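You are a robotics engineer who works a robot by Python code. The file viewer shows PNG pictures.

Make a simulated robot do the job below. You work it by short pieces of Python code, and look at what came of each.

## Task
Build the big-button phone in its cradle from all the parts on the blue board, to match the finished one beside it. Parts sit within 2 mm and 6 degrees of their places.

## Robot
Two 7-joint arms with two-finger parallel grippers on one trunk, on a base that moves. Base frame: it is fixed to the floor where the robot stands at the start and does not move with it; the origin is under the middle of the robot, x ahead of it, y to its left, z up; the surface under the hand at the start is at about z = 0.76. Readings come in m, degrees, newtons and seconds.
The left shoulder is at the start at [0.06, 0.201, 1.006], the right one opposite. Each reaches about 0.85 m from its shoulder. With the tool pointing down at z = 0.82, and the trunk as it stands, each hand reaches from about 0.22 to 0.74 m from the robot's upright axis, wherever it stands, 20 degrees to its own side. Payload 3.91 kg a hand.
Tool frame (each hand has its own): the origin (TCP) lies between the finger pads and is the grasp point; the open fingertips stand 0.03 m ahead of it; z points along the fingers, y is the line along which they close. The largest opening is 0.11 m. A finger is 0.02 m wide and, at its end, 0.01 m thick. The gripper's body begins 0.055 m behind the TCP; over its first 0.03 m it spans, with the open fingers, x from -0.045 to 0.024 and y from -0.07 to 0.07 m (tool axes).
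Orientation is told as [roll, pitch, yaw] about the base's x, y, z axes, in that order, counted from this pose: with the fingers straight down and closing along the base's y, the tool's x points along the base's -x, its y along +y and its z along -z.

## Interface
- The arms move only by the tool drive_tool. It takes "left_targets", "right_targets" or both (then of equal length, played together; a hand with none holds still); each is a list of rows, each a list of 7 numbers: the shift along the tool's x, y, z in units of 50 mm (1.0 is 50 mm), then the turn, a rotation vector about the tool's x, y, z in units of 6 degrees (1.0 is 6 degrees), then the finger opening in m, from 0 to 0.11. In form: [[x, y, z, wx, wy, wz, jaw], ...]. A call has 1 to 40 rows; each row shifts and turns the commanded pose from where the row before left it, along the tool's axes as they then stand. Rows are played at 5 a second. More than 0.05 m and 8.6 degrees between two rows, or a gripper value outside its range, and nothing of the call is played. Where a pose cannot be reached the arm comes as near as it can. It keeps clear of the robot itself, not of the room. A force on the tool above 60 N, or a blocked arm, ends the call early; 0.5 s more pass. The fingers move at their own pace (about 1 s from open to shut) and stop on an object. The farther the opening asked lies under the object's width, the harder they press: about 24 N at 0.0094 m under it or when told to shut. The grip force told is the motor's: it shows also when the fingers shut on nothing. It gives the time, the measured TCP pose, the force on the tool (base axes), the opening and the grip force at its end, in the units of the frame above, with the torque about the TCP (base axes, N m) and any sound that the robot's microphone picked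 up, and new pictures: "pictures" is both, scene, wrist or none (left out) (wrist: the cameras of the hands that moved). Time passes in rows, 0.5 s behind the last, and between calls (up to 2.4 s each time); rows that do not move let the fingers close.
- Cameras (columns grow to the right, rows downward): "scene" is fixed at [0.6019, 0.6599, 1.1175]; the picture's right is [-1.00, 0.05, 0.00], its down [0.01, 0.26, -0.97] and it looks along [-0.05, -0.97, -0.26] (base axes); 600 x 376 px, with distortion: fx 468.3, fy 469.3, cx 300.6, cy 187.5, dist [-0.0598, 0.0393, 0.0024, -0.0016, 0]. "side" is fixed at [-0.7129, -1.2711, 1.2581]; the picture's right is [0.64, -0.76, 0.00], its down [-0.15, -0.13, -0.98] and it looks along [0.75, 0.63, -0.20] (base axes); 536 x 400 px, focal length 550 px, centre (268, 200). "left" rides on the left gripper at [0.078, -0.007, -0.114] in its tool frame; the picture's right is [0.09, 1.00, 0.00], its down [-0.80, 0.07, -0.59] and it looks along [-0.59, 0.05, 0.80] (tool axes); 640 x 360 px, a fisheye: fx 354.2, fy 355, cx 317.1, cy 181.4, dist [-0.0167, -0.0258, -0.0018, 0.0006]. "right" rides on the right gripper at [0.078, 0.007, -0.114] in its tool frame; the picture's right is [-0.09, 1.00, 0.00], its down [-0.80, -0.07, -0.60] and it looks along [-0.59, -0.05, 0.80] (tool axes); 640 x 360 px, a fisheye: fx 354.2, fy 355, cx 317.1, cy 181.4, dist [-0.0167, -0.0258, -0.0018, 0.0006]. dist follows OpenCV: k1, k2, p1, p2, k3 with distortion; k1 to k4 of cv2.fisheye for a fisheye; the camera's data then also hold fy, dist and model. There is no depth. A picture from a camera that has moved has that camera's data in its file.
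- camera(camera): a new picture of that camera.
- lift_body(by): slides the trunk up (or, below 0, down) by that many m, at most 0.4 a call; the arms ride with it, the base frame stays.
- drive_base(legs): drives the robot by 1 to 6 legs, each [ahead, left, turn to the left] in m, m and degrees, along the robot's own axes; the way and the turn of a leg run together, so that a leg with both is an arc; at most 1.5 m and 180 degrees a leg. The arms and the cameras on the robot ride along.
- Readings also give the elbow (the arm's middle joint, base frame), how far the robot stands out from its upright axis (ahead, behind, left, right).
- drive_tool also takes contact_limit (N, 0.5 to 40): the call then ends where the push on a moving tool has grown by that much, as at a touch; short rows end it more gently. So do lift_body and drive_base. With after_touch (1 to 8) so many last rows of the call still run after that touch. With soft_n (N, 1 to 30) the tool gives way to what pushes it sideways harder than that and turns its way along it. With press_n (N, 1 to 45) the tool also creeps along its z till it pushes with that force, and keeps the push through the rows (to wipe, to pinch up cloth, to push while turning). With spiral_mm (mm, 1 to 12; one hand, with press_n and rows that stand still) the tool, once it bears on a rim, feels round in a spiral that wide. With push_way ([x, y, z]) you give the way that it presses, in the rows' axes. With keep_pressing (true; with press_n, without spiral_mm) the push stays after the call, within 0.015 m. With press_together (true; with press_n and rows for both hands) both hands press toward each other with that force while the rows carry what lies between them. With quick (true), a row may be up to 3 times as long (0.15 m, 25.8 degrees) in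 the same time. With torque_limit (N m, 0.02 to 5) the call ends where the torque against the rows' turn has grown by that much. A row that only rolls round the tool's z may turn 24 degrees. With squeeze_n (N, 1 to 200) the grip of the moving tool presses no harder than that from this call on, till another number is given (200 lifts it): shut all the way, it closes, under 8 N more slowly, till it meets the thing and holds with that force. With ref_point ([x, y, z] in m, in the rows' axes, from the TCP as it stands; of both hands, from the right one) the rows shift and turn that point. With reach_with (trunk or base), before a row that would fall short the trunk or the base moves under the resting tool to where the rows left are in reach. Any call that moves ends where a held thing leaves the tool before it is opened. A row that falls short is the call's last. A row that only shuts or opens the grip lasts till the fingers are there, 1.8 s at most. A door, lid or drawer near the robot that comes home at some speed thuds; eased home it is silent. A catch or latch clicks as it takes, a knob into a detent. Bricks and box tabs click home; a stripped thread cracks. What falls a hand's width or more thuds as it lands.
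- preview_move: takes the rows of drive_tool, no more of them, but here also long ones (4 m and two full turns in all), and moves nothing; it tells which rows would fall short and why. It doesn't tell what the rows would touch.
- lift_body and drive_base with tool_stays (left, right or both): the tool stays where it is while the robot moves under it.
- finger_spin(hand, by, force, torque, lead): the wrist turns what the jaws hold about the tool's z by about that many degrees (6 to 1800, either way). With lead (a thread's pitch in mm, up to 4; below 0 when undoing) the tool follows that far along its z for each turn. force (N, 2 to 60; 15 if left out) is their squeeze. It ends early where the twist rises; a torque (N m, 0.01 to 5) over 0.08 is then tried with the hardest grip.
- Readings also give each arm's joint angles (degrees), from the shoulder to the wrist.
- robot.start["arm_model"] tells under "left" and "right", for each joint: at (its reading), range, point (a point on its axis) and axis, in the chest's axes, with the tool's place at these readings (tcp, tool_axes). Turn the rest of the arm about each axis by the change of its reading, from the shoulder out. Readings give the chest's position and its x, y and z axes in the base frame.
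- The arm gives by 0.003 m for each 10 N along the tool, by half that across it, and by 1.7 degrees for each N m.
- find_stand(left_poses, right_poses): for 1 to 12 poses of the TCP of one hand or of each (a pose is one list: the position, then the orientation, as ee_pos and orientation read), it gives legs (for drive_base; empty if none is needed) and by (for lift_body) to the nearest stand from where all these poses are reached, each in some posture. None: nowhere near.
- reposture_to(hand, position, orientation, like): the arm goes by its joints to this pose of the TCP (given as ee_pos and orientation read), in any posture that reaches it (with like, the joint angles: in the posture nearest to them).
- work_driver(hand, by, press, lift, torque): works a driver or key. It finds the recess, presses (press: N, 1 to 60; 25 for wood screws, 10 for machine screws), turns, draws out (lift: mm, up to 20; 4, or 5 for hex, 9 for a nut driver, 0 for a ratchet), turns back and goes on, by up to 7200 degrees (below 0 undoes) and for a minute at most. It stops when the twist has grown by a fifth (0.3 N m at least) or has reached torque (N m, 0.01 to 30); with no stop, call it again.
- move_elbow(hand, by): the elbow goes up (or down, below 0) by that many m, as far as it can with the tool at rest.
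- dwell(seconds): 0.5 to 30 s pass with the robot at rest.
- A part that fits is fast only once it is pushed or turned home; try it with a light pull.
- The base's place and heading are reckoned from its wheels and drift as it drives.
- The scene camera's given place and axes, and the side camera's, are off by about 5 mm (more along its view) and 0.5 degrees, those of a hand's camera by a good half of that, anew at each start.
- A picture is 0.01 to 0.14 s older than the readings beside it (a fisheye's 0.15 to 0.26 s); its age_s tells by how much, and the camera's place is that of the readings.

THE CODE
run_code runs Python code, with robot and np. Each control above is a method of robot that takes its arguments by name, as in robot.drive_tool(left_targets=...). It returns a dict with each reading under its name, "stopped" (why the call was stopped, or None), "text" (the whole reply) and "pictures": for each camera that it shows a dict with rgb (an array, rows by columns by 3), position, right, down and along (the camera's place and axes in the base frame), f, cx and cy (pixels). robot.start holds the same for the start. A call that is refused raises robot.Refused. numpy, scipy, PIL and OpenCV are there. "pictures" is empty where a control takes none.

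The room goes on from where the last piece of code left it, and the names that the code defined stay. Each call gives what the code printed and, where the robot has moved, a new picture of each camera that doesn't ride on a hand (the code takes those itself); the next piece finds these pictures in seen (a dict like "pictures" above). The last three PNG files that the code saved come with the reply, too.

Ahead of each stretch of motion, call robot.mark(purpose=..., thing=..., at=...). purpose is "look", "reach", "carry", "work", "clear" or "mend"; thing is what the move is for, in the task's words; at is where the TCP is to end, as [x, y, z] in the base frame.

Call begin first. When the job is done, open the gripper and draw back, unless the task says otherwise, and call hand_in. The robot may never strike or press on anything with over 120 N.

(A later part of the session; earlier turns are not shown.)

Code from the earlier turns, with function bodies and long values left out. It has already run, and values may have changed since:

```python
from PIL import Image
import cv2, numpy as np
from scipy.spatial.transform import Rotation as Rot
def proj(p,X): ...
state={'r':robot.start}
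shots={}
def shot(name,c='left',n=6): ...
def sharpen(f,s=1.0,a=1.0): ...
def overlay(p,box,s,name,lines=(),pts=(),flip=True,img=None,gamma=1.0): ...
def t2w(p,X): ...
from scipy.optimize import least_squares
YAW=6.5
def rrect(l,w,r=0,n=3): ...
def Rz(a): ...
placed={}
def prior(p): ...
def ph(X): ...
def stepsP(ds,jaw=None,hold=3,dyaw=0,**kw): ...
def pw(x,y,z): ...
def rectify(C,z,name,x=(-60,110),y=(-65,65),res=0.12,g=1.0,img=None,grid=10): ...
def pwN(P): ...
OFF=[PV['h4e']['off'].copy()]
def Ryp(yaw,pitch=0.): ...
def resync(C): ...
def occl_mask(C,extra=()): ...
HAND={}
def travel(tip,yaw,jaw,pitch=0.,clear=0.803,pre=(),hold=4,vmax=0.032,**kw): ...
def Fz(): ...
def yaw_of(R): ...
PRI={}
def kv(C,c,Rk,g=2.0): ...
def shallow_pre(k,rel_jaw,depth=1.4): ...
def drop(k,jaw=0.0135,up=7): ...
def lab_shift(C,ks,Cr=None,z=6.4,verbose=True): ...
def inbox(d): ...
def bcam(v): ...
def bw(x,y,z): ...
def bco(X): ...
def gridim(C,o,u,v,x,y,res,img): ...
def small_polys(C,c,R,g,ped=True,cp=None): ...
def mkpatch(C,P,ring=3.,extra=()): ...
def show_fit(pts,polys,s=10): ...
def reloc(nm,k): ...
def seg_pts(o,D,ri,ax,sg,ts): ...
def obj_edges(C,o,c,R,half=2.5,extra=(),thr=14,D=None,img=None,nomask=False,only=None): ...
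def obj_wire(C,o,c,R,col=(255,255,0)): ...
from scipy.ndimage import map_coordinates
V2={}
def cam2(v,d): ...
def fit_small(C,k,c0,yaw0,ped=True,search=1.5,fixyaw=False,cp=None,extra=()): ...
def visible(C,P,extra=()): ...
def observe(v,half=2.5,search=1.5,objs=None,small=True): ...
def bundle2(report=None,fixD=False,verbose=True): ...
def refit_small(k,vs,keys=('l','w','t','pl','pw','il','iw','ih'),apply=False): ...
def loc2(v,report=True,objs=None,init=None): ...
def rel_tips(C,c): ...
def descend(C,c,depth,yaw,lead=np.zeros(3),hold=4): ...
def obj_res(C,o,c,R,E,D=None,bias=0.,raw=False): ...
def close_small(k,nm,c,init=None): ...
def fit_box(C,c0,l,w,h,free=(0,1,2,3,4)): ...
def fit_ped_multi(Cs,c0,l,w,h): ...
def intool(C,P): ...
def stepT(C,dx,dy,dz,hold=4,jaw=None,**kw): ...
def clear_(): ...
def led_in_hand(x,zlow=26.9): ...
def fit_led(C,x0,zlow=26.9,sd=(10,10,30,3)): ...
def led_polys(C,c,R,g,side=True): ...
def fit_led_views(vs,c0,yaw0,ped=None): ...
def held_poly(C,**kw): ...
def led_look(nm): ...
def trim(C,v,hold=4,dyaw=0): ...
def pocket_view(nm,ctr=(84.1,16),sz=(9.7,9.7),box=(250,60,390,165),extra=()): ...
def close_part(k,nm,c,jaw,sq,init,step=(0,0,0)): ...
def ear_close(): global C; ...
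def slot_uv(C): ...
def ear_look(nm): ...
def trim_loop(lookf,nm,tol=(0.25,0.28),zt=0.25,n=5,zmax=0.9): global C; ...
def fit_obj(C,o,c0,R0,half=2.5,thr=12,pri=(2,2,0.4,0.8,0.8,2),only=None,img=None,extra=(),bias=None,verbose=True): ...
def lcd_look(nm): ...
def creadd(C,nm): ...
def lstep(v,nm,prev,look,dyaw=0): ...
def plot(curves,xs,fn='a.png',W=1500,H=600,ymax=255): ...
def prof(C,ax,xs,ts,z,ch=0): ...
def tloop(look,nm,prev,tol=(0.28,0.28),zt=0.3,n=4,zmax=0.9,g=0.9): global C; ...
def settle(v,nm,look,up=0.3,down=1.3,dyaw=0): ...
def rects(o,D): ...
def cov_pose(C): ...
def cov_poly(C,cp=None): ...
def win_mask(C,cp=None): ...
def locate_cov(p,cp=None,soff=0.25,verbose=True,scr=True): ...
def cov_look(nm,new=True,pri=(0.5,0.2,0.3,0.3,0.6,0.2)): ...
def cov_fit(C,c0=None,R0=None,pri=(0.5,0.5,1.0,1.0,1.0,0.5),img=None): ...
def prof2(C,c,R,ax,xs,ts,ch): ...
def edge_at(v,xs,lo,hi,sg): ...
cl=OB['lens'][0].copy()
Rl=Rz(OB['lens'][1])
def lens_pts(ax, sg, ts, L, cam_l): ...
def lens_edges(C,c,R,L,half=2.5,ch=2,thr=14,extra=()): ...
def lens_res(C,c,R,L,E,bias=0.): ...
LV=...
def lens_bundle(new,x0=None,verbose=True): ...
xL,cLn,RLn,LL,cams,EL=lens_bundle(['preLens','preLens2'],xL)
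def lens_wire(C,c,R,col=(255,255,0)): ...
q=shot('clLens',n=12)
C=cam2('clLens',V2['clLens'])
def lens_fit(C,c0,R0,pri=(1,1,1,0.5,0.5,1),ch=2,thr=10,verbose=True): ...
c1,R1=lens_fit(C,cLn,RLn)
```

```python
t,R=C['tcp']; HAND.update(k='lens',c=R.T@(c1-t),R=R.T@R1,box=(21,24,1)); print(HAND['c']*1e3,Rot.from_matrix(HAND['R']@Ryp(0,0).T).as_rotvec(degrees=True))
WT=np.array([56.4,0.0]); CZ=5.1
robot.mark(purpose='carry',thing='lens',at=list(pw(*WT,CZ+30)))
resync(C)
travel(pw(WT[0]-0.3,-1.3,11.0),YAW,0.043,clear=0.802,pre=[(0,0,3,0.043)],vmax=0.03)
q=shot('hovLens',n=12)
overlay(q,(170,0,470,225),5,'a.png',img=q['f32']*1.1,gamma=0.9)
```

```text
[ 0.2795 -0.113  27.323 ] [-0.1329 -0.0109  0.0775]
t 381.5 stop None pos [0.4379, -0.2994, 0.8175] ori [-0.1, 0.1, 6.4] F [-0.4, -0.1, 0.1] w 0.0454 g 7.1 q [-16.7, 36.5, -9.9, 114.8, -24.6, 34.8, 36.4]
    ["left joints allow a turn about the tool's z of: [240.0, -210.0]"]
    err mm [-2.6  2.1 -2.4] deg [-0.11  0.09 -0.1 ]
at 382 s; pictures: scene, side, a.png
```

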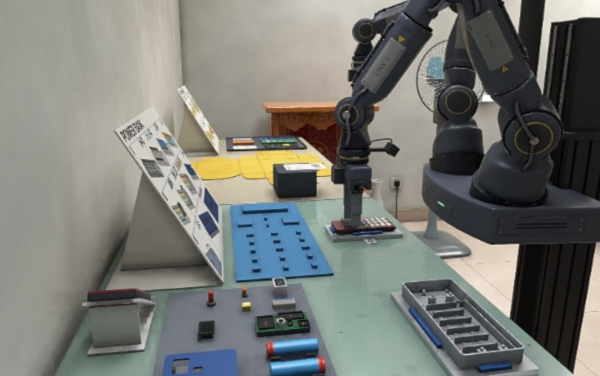

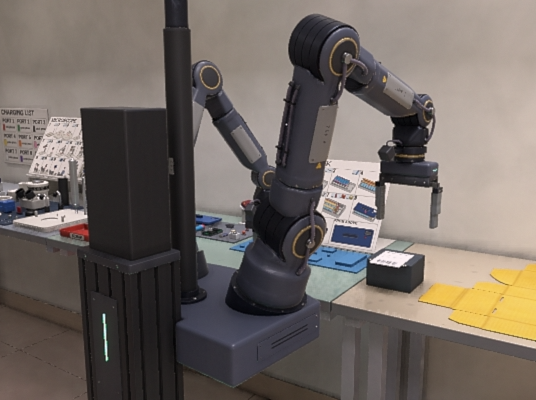

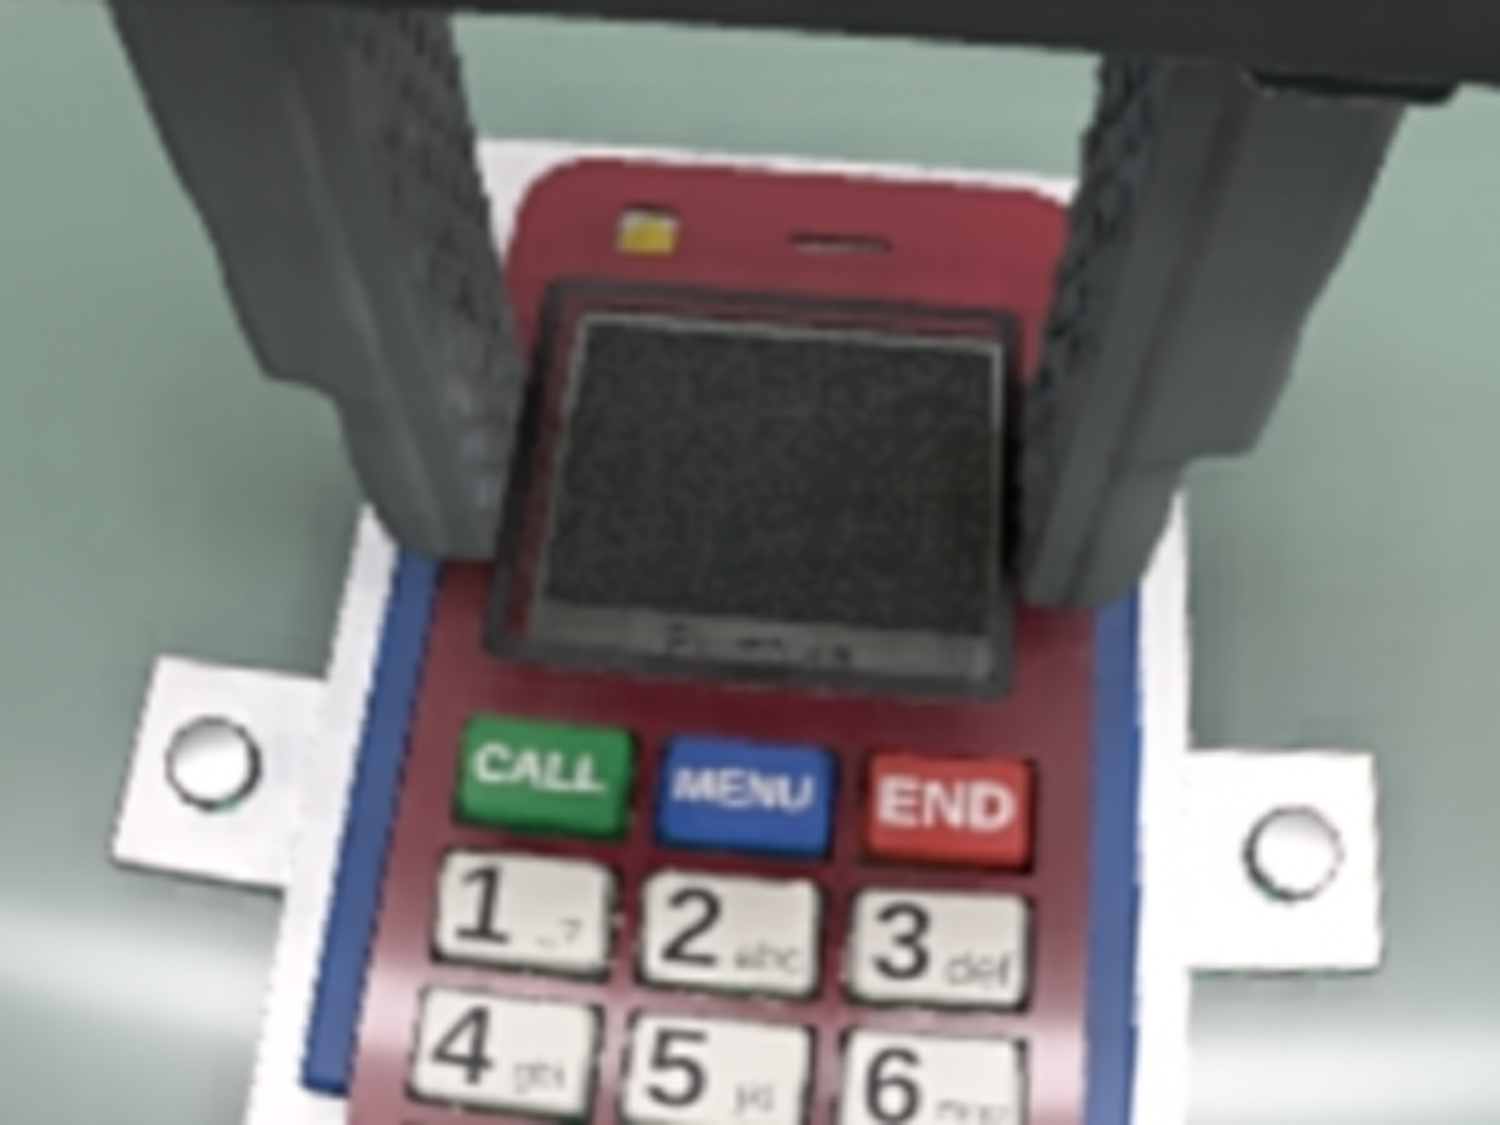

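```python
CP=(pw(0.35,0.05,CZ),Rz(YAW-0.1))
def lens_look(nm,new=True,scr=False):
    C=locate_cov(shot(nm,n=16) if new else shots[nm],cp=CP,scr=scr); HAND['last']=C; c,R=cov_pose(C); o=ph(c); tz=ph(t2w(C,[0,0,.03])[0])[2]
    rv=Rot.from_matrix(Rz(-YAW)@R).as_rotvec(degrees=True); HAND['d']=np.r_[o[:2]-WT,tz-CZ]; HAND['ye']=rv[2]+0.1
    print('  lens vs aim',HAND['d'].round(2),'top z %.2f'%o[2],'rot',rv.round(2),'F',Fz(),'w',state['r']['left_width'],state['r']['left_grip_force'],[l for l in state['r']['text'].split('\n') if 'heard' in l])
    w=rrect(36.4,42)+WT; w=np.vstack([np.linspace(a,b,8) for a,b in zip(w,np.roll(w,-1,0))])
    overlay(C,(220,40,420,205),8,'a.png',lens_wire(C,c,R)+[(proj(C,pwN(np.c_[w,np.full(len(w),CZ)])),(0,255,255))],img=C['f32']*1.4,gamma=0.85); return C
OFF[0]=np.array([-0.17,0.43,0.13])
C=lens_look('hovLens',False,True); C=lens_look('hovLens',False,False)
Cp=locate_cov(shots['relCov'],cp=CP,verbose=False)
xs=np.arange(15,48,0.05); xf=np.arange(68,98,0.05); ys=np.arange(-34,34,0.05)
S=[('relCov',Cp),('hovLens',C)]
a=plot([(n,prof(X,0,xs,np.r_[np.arange(-19,-12,0.5),np.arange(12,19,0.5)],CZ,1)) for n,X in S],xs,None,H=350)
b=plot([(n,prof(X,0,xf,np.arange(-19,-11,0.5),CZ,1)) for n,X in S]+[(n,prof(X,0,xf,np.arange(14.5,17.5,0.5),CZ,1)) for n,X in S],xf,None,H=350)
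c_=plot([(n,prof(X,1,ys,np.arange(8,17,0.5),6.4,1)) for n,X in S],ys,None,H=350)
d_=plot([(n,prof(X,1,ys,np.arange(62,70,0.5),CZ,1)) for n,X in S],ys,None,H=350)
Image.fromarray(np.vstack([a,b,c_,d_])).save('b.png')
```

```text
loc: edges 11 (0.16) scr [np.float64(0.16), np.float64(0.11), np.float64(-0.27), np.float64(-0.31)] sd [0.16 0.12 0.12] vs read [-0.1 -0.   1.2  0.1  0.  -0. ] off [-0.25  0.41  0.07] tips [53.47  0.88  9.64] ori [-0.04  0.21  6.45]
  lens vs aim [-3.2   0.77  4.54] top z 12.32 rot [ 0.1   0.19 -0.13] F [ 0.06  0.07 -0.11] w 0.0454 7.1 []
  loc: edges 11 (0.16) scr [] sd [0.29 0.28 0.13] vs read [-0.   0.   1.2  0.1  0.   0. ] off [-0.17  0.43  0.11] tips [53.54  0.92  9.63] ori [-0.04  0.19  6.49]
  lens vs aim [-3.13  0.81  4.53] top z 12.31 rot [ 0.1   0.18 -0.09] F [ 0.06  0.07 -0.11] w 0.0454 7.1 []
at 382 s; pictures: a.png, b.png
```

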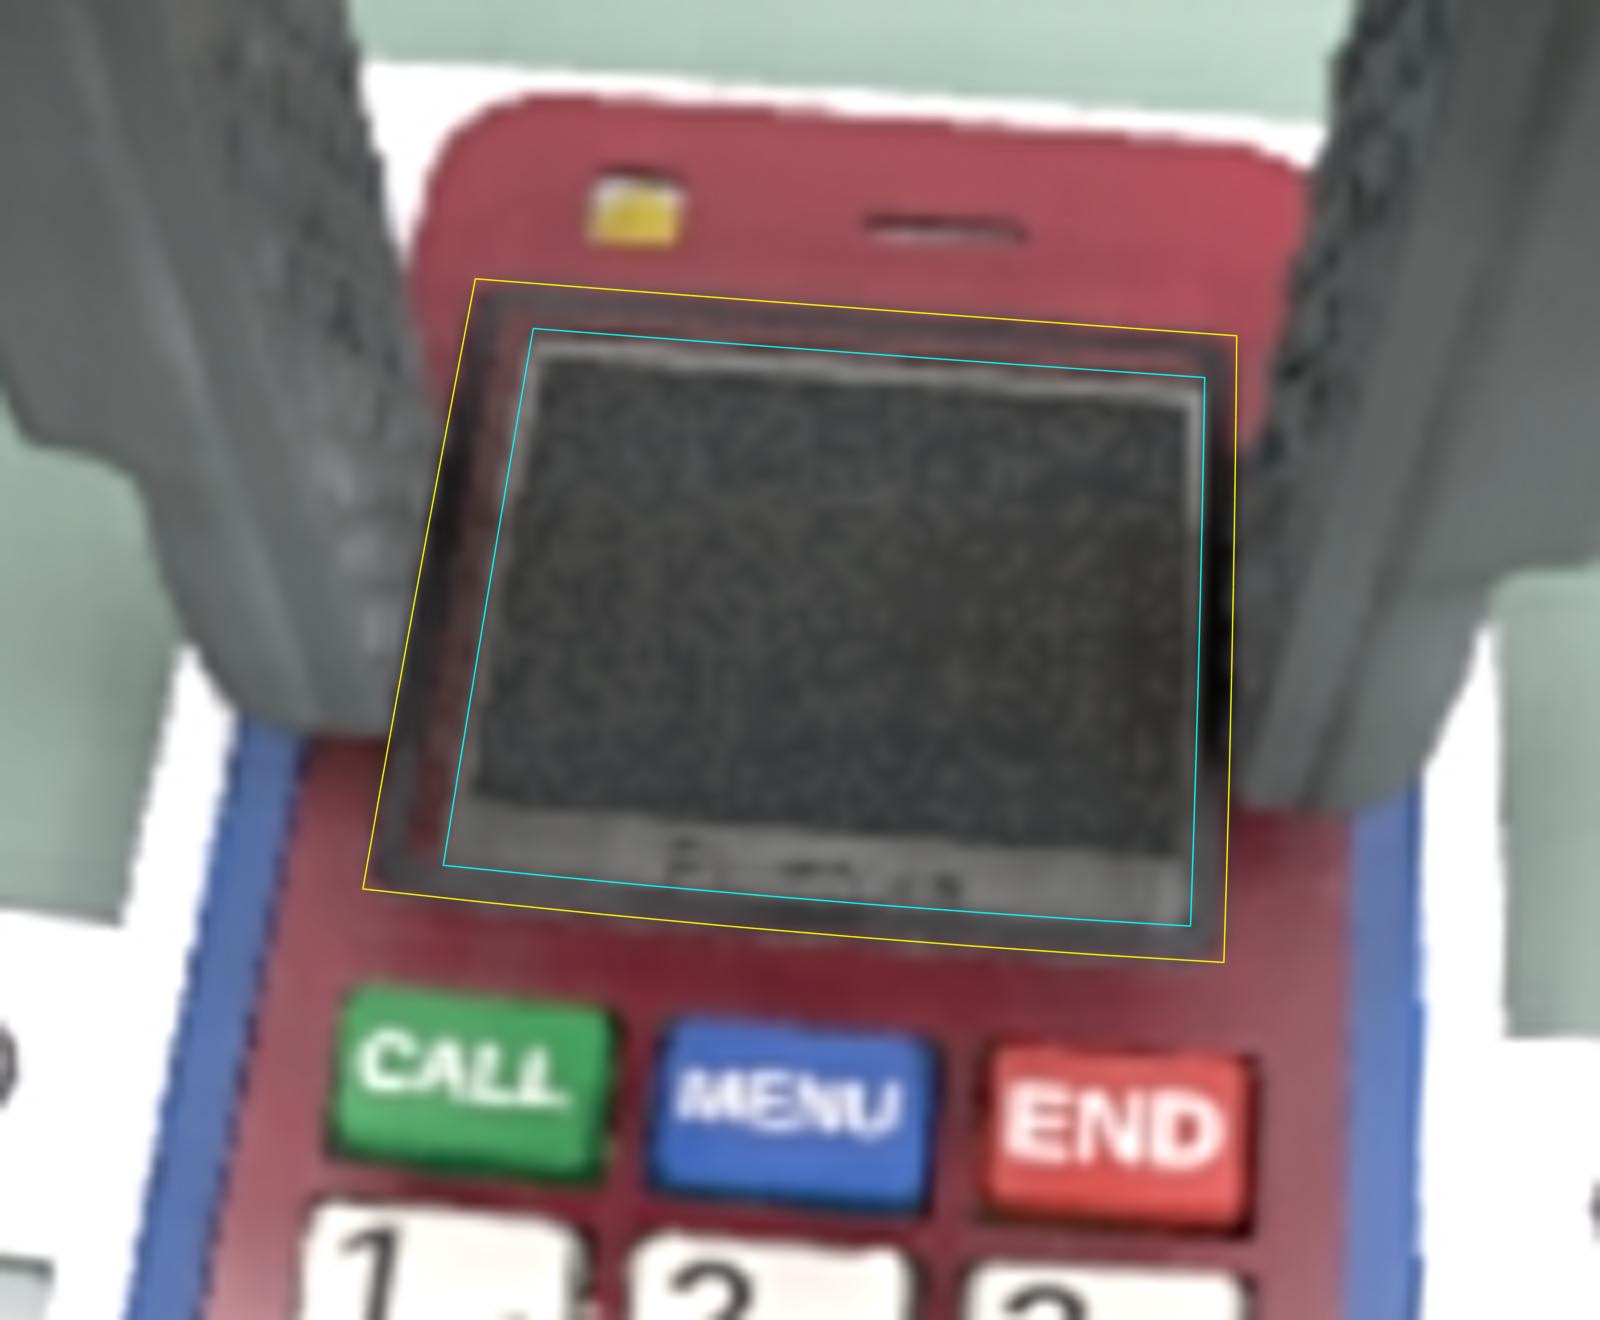

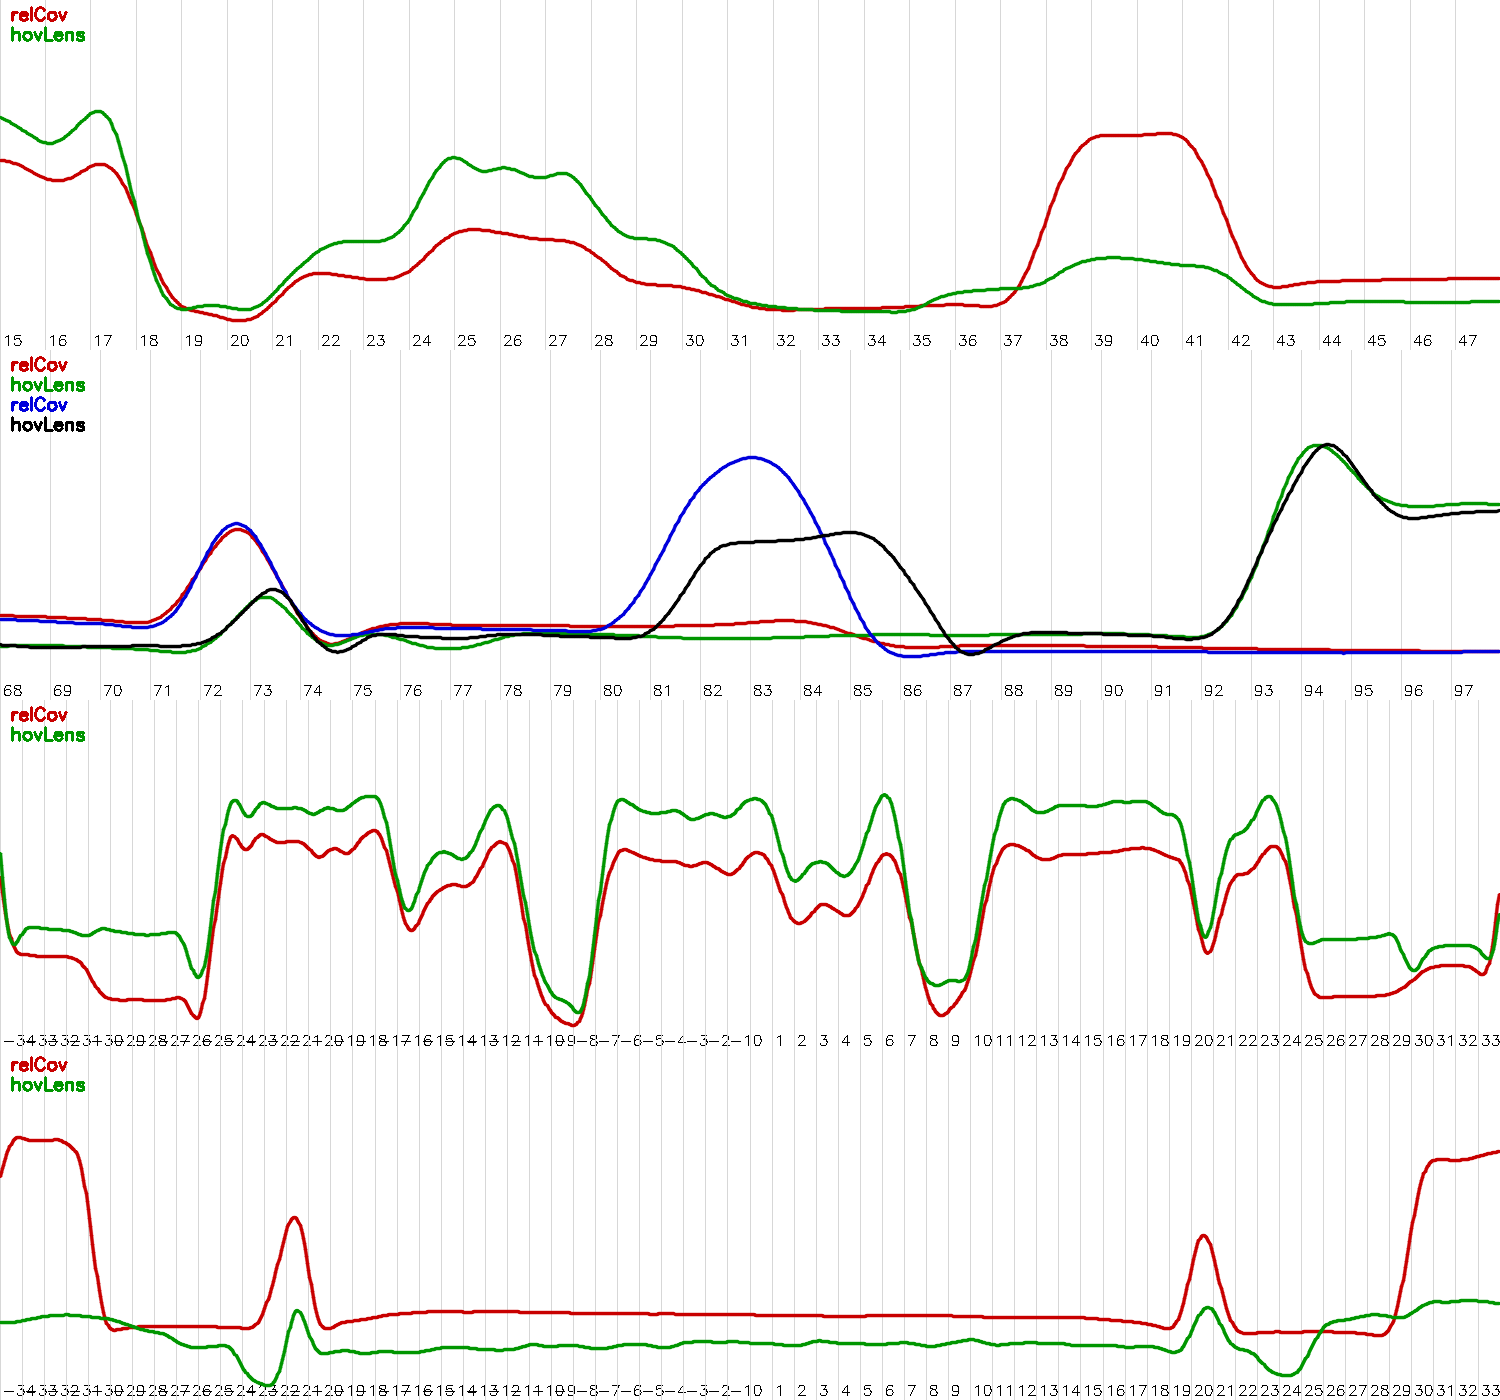

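```python
WT=np.array([56.45,0.0])
trim(C,(3.05,-0.75,-2.9))
C=lens_look('adjLens1')
```

```text
t 382.9 asked [ 3.05 -0.75 -2.9 ] 
  loc: edges 11 (0.16) scr [] sd [0.29 0.28 0.13] vs read [-0.1 -1.1  0.   0.  -0.   0. ] off [-0.17  0.44  0.06] tips [57.21 -0.55  5.76] ori [-0.06  0.1   6.43]
  lens vs aim [ 0.48 -0.66  0.66] top z 8.44 rot [ 0.07  0.08 -0.15] F [ 0.05  0.25 -0.29] w 0.0454 7.3 []
at 383 s; pictures: scene, side, a.png
```

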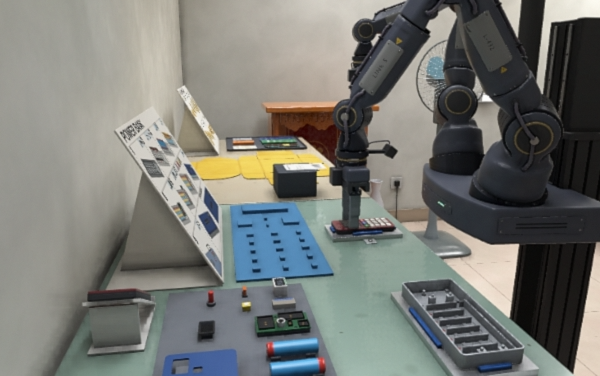

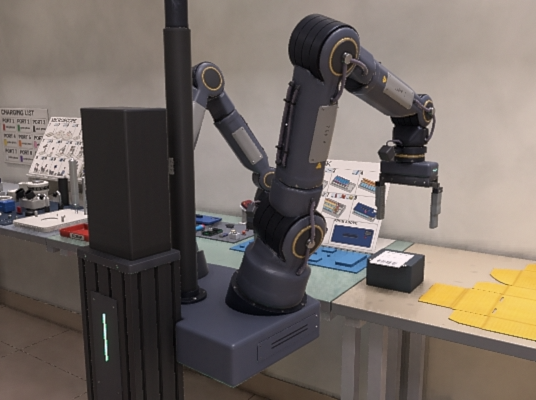

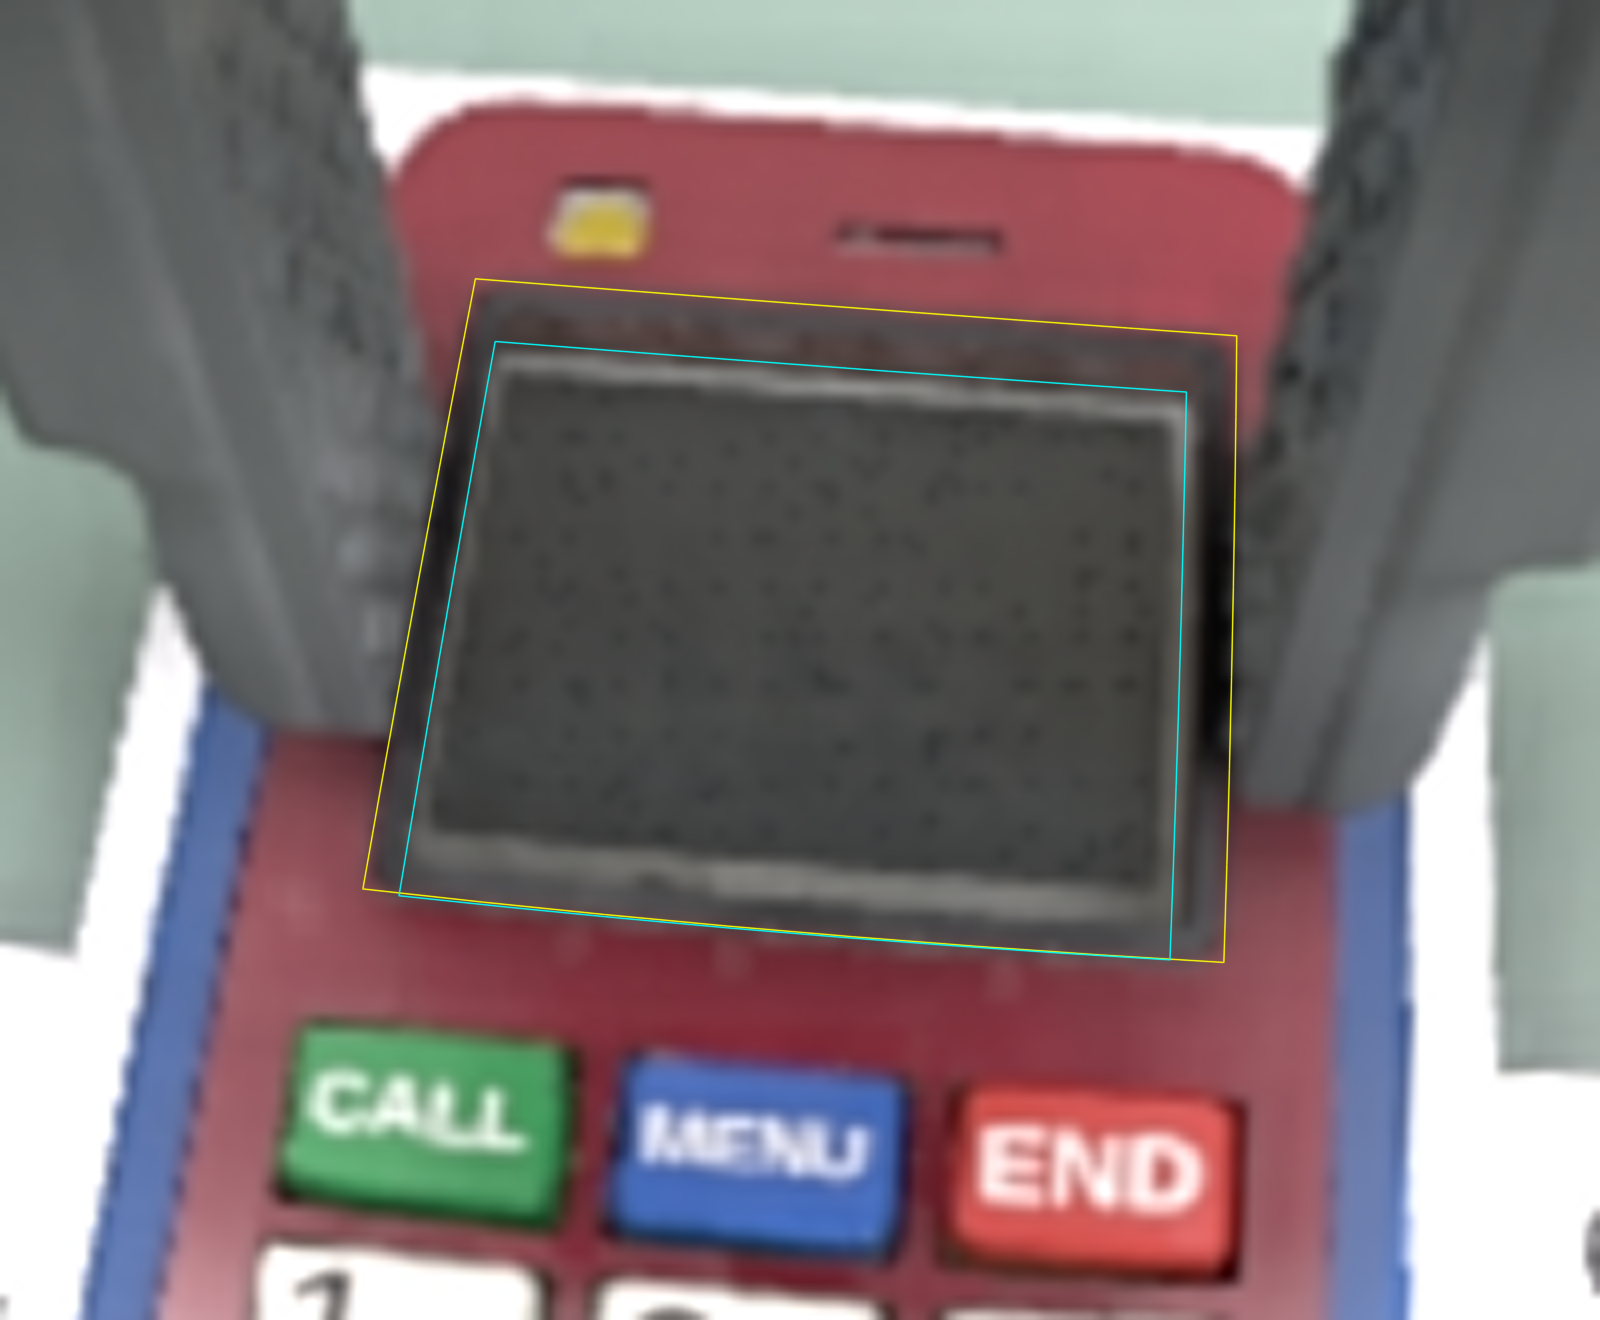

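```python
C=settle((-0.28,0.5),'stLens0',lens_look,up=0.2,down=1.6)
```

```text
loc: edges 11 (0.15) scr [] sd [0.28 0.28 0.12] vs read [-0.3 -0.4  0.4  0.1 -0.   0. ] off [-0.17  0.43  0.07] tips [56.93 -0.04  4.77] ori [-0.    0.16  6.44]
  lens vs aim [ 0.21 -0.16 -0.33] top z 7.45 rot [ 0.13  0.14 -0.14] F [-0.33 -0.54  1.13] w 0.0454 7.8 []
  t 384.4 asked [-0.28  0.5 ] got [-0.28  0.5  -0.99]
at 384 s; pictures: scene, side, a.png
```

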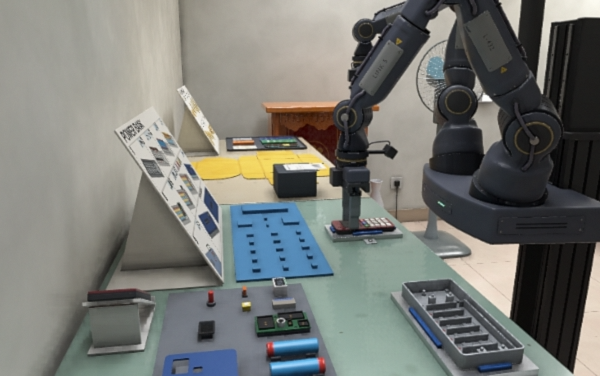

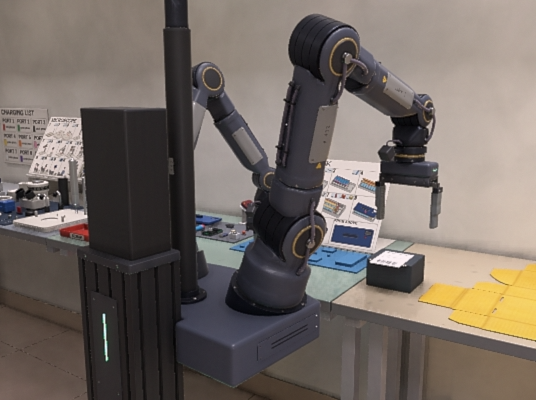

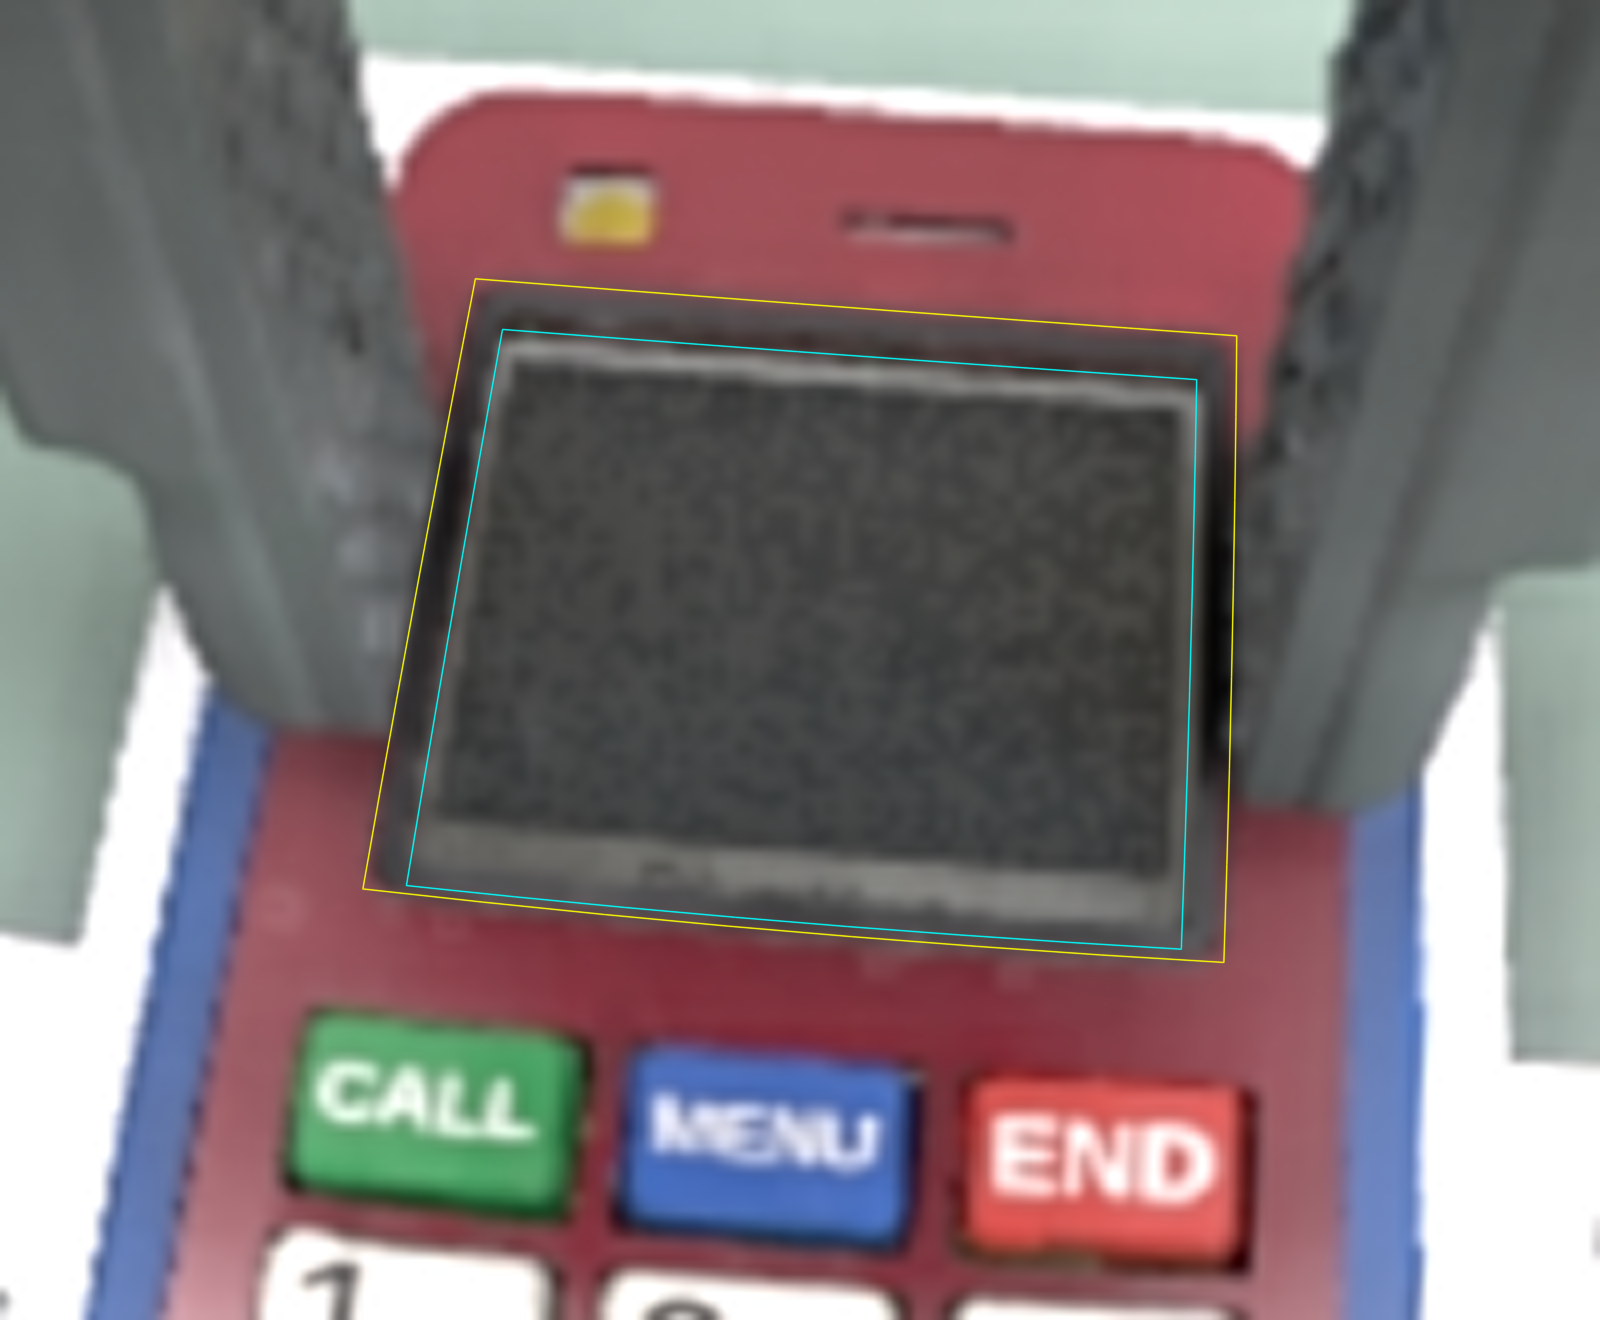

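```python
robot.mark(purpose='clear',thing='lens',at=list(pw(*WT,CZ+30)))
resync(C); r=stepsP([(0,0,-0.15,0.051),(0,0,0,0.051)],hold=3)
C=locate_cov(shot('relLens',n=20),cp=CP,scr=False); HAND['last']=C; print(Fz())
CZ=4.85
c2,R2=lens_fit(C,pw(56.5,-0.1,6.0),Rz(YAW),pri=(1,1,1.5,3,3,1),ch=0,thr=8)
print(ph(c2).round(2),Rot.from_matrix(Rz(-YAW)@R2).as_rotvec(degrees=True).round(2))
Ch=locate_cov(shots['stLens0'],cp=CP,scr=False,verbose=False); c3,R3=lens_fit(Ch,*cov_pose(Ch),pri=(1,1,1.5,3,3,1),ch=0,thr=8); print('held',ph(c3).round(2),Rot.from_matrix(Rz(-YAW)@R3).as_rotvec(degrees=True).round(2))
overlay(C,(220,40,420,205),8,'a.png',img=C['f32']*1.4,gamma=0.85)
Image.fromarray(np.hstack([rectify(X,5.9,None,x=(25,95),y=(-32,32),res=0.08,img=sharpen(X['f32'],1,.8),g=1.7) for X in (Ch,C)])).save('b.png')
```

```text
t 386.0 stop None pos [0.4416, -0.2996, 0.8132] ori [-0.1, -0.1, 6.5] F [0.6, -0.1, 1.3] w 0.0515 g 0.5 q [-16.8, 37.5, -10.2, 114.5, -25.0, 33.8, 36.7]
    ["left joints allow a turn about the tool's z of: [240.0, -210.0]"]
    err mm [ 0.4  0.5 -0.3] deg [-0.09 -0.11 -0.  ]
  loc: edges 12 (0.14) scr [] sd [0.28 0.28 0.11] vs read [-0.3 -0.7  0.5  0.1 -0.1 -0. ] off [-0.17  0.43  0.16] tips [56.74 -0.24  4.75] ori [-0.04 -0.24  6.51]
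[ 0.33 -0.25  1.61]
  lens fit [-0.33  0.61  0.82 -0.39  0.78 -0.88] sd [0.15 0.06 0.29 0.58 0.34 0.22] [(0, 1, 41, np.float64(-0.04)), (0, -1, 41, np.float64(-0.02)), (1, 1, 35, np.float64(0.04)), (1, -1, 20, np.float64(0.05))]
[56.17  0.51  6.82] [-0.39  0.78 -0.88]
  lens fit [-0.01 -0.05  0.37  0.08  0.85  0.22] sd [0.17 0.07 0.33 0.57 0.36 0.21] [(0, 1, 41, np.float64(-0.0)), (0, -1, 37, np.float64(0.01)), (1, 1, 11, np.float64(0.01)), (1, -1, 6, np.float64(0.0))]
held [56.65 -0.21  7.82] [0.22 1.   0.08]
at 386 s; pictures: scene, side, a.png, b.png
```

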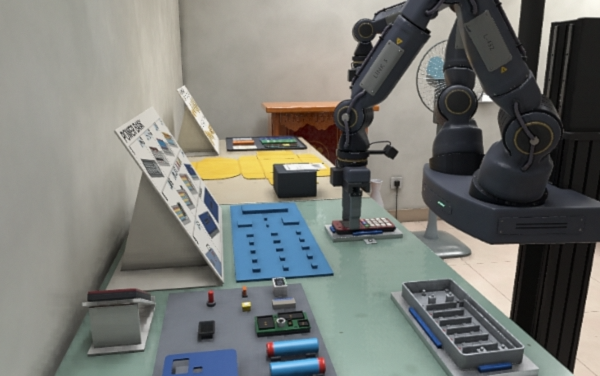

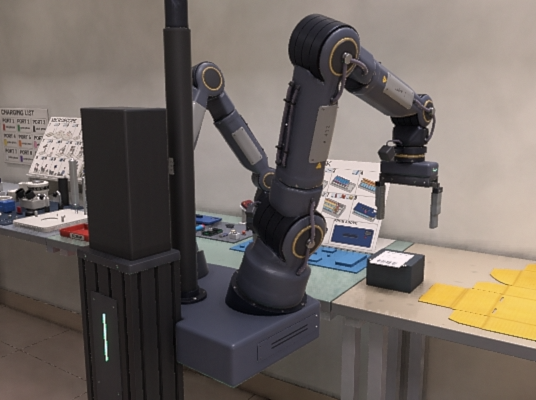

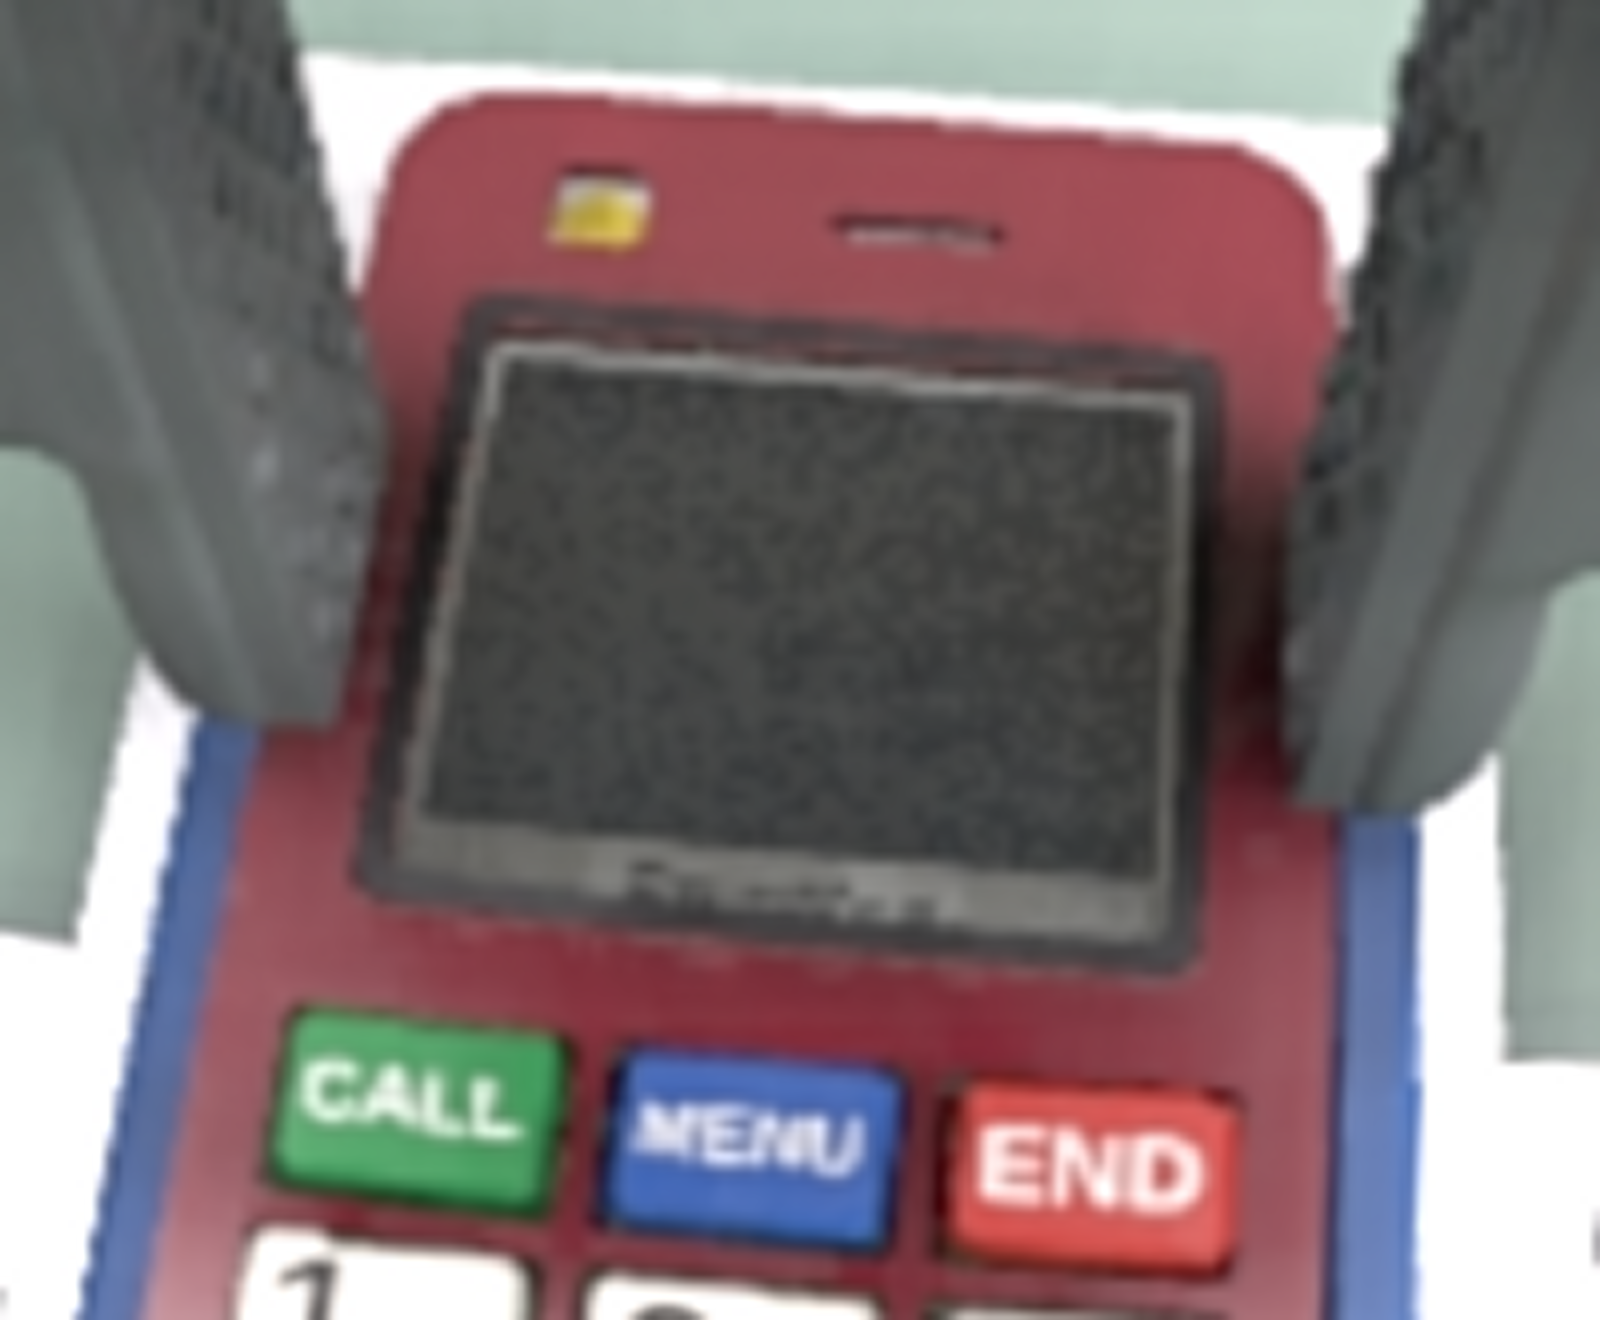

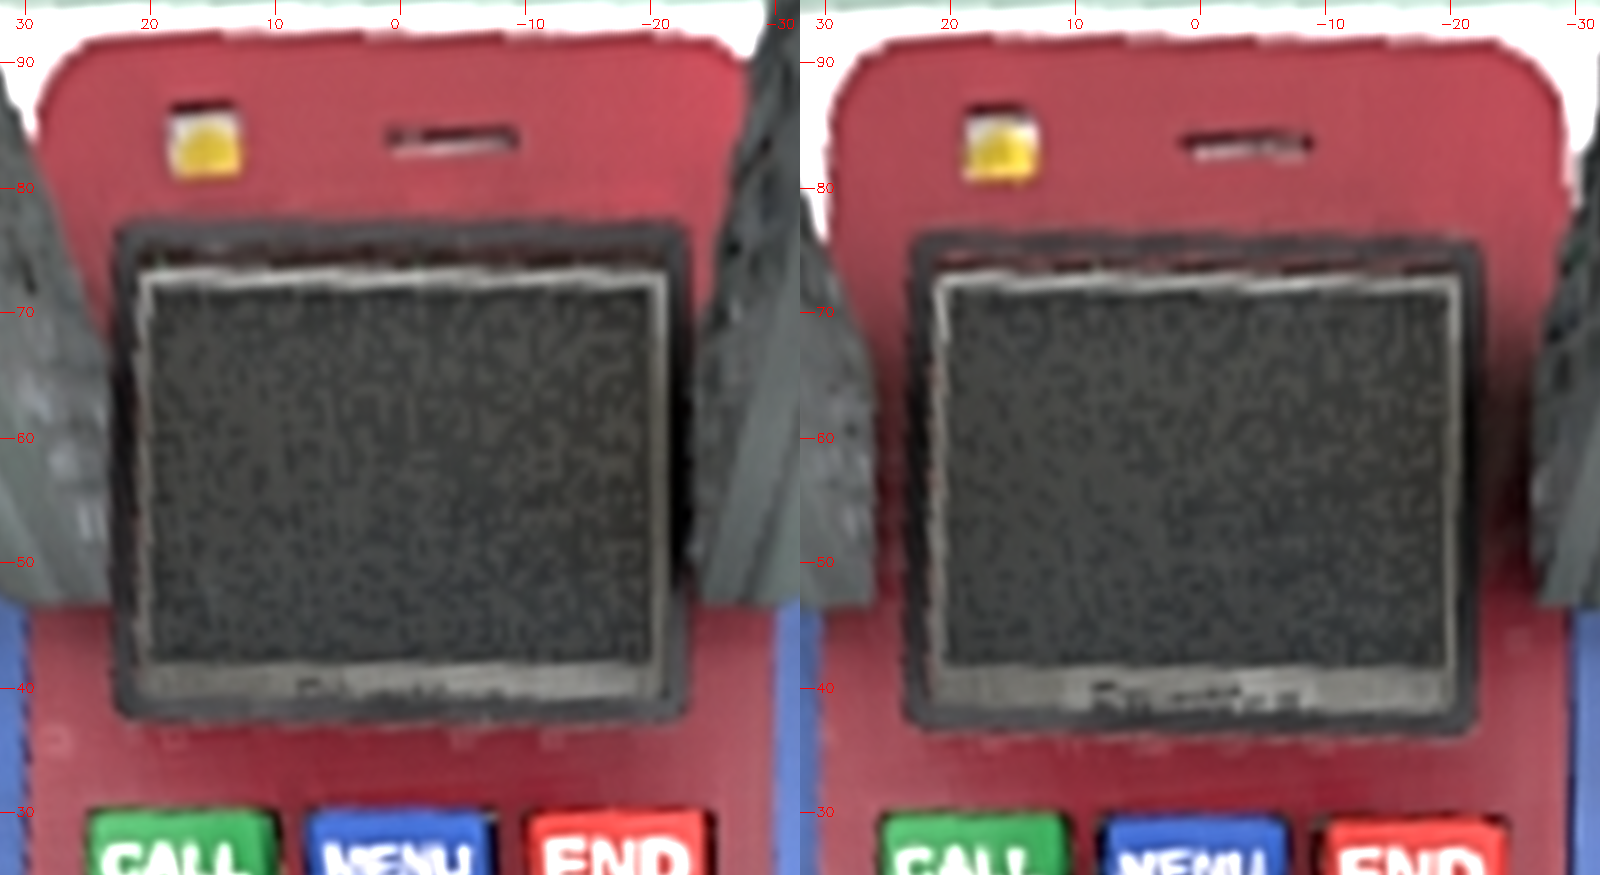

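```python
placed['lens']=1; HAND['k']=None
robot.mark(purpose='work',thing='lens',at=list(pw(*WT,5.9+30)))
resync(C)
r=stepsP([(0,0.1,2.5,0.051),(-0.2,0.2,2.5,0.051),(0,0,0,0.051),(0,0,0,0.037),(0,0,-1.7,0.037),(0,0,-1.7,0.037),(0,0,-1.7,0.037),(0,0,-1.7,0.037),(0,0,-1.7,0.037)],hold=4,contact_limit=20)
C=locate_cov(shot('prLens',n=20),cp=CP,scr=False); HAND['last']=C; print(Fz(),state['r']['left_torque'])
overlay(C,(220,40,420,205),8,'a.png',img=C['f32']*1.4,gamma=0.85)
```

```text
t 389.6 stop None pos [0.441, -0.2996, 0.8136] ori [-0.1, -0.1, 6.2] F [-2.3, -2.2, 14.9] w 0.0367 g 0.0 q [-16.5, 37.6, -10.0, 114.0, -24.7, 34.3, 36.2]
    ["left joints allow a turn about the tool's z of: [240.0, -210.0]", 'heard: snap']
    err mm [0.2 0.5 3.4] deg [-0.09 -0.11 -0.3 ]
  loc: edges 11 (0.14) scr [] sd [0.28 0.28 0.12] vs read [ 0.6 -0.9  0.8  0.1 -0.   0. ] off [-0.17  0.44  0.09] tips [57.08 -0.62  5.66] ori [-0.02 -0.09  6.2 ]
[-2.02 -1.8  15.07] [-0.01, 0.07, 0.03]
at 390 s; pictures: scene, side, a.png
```

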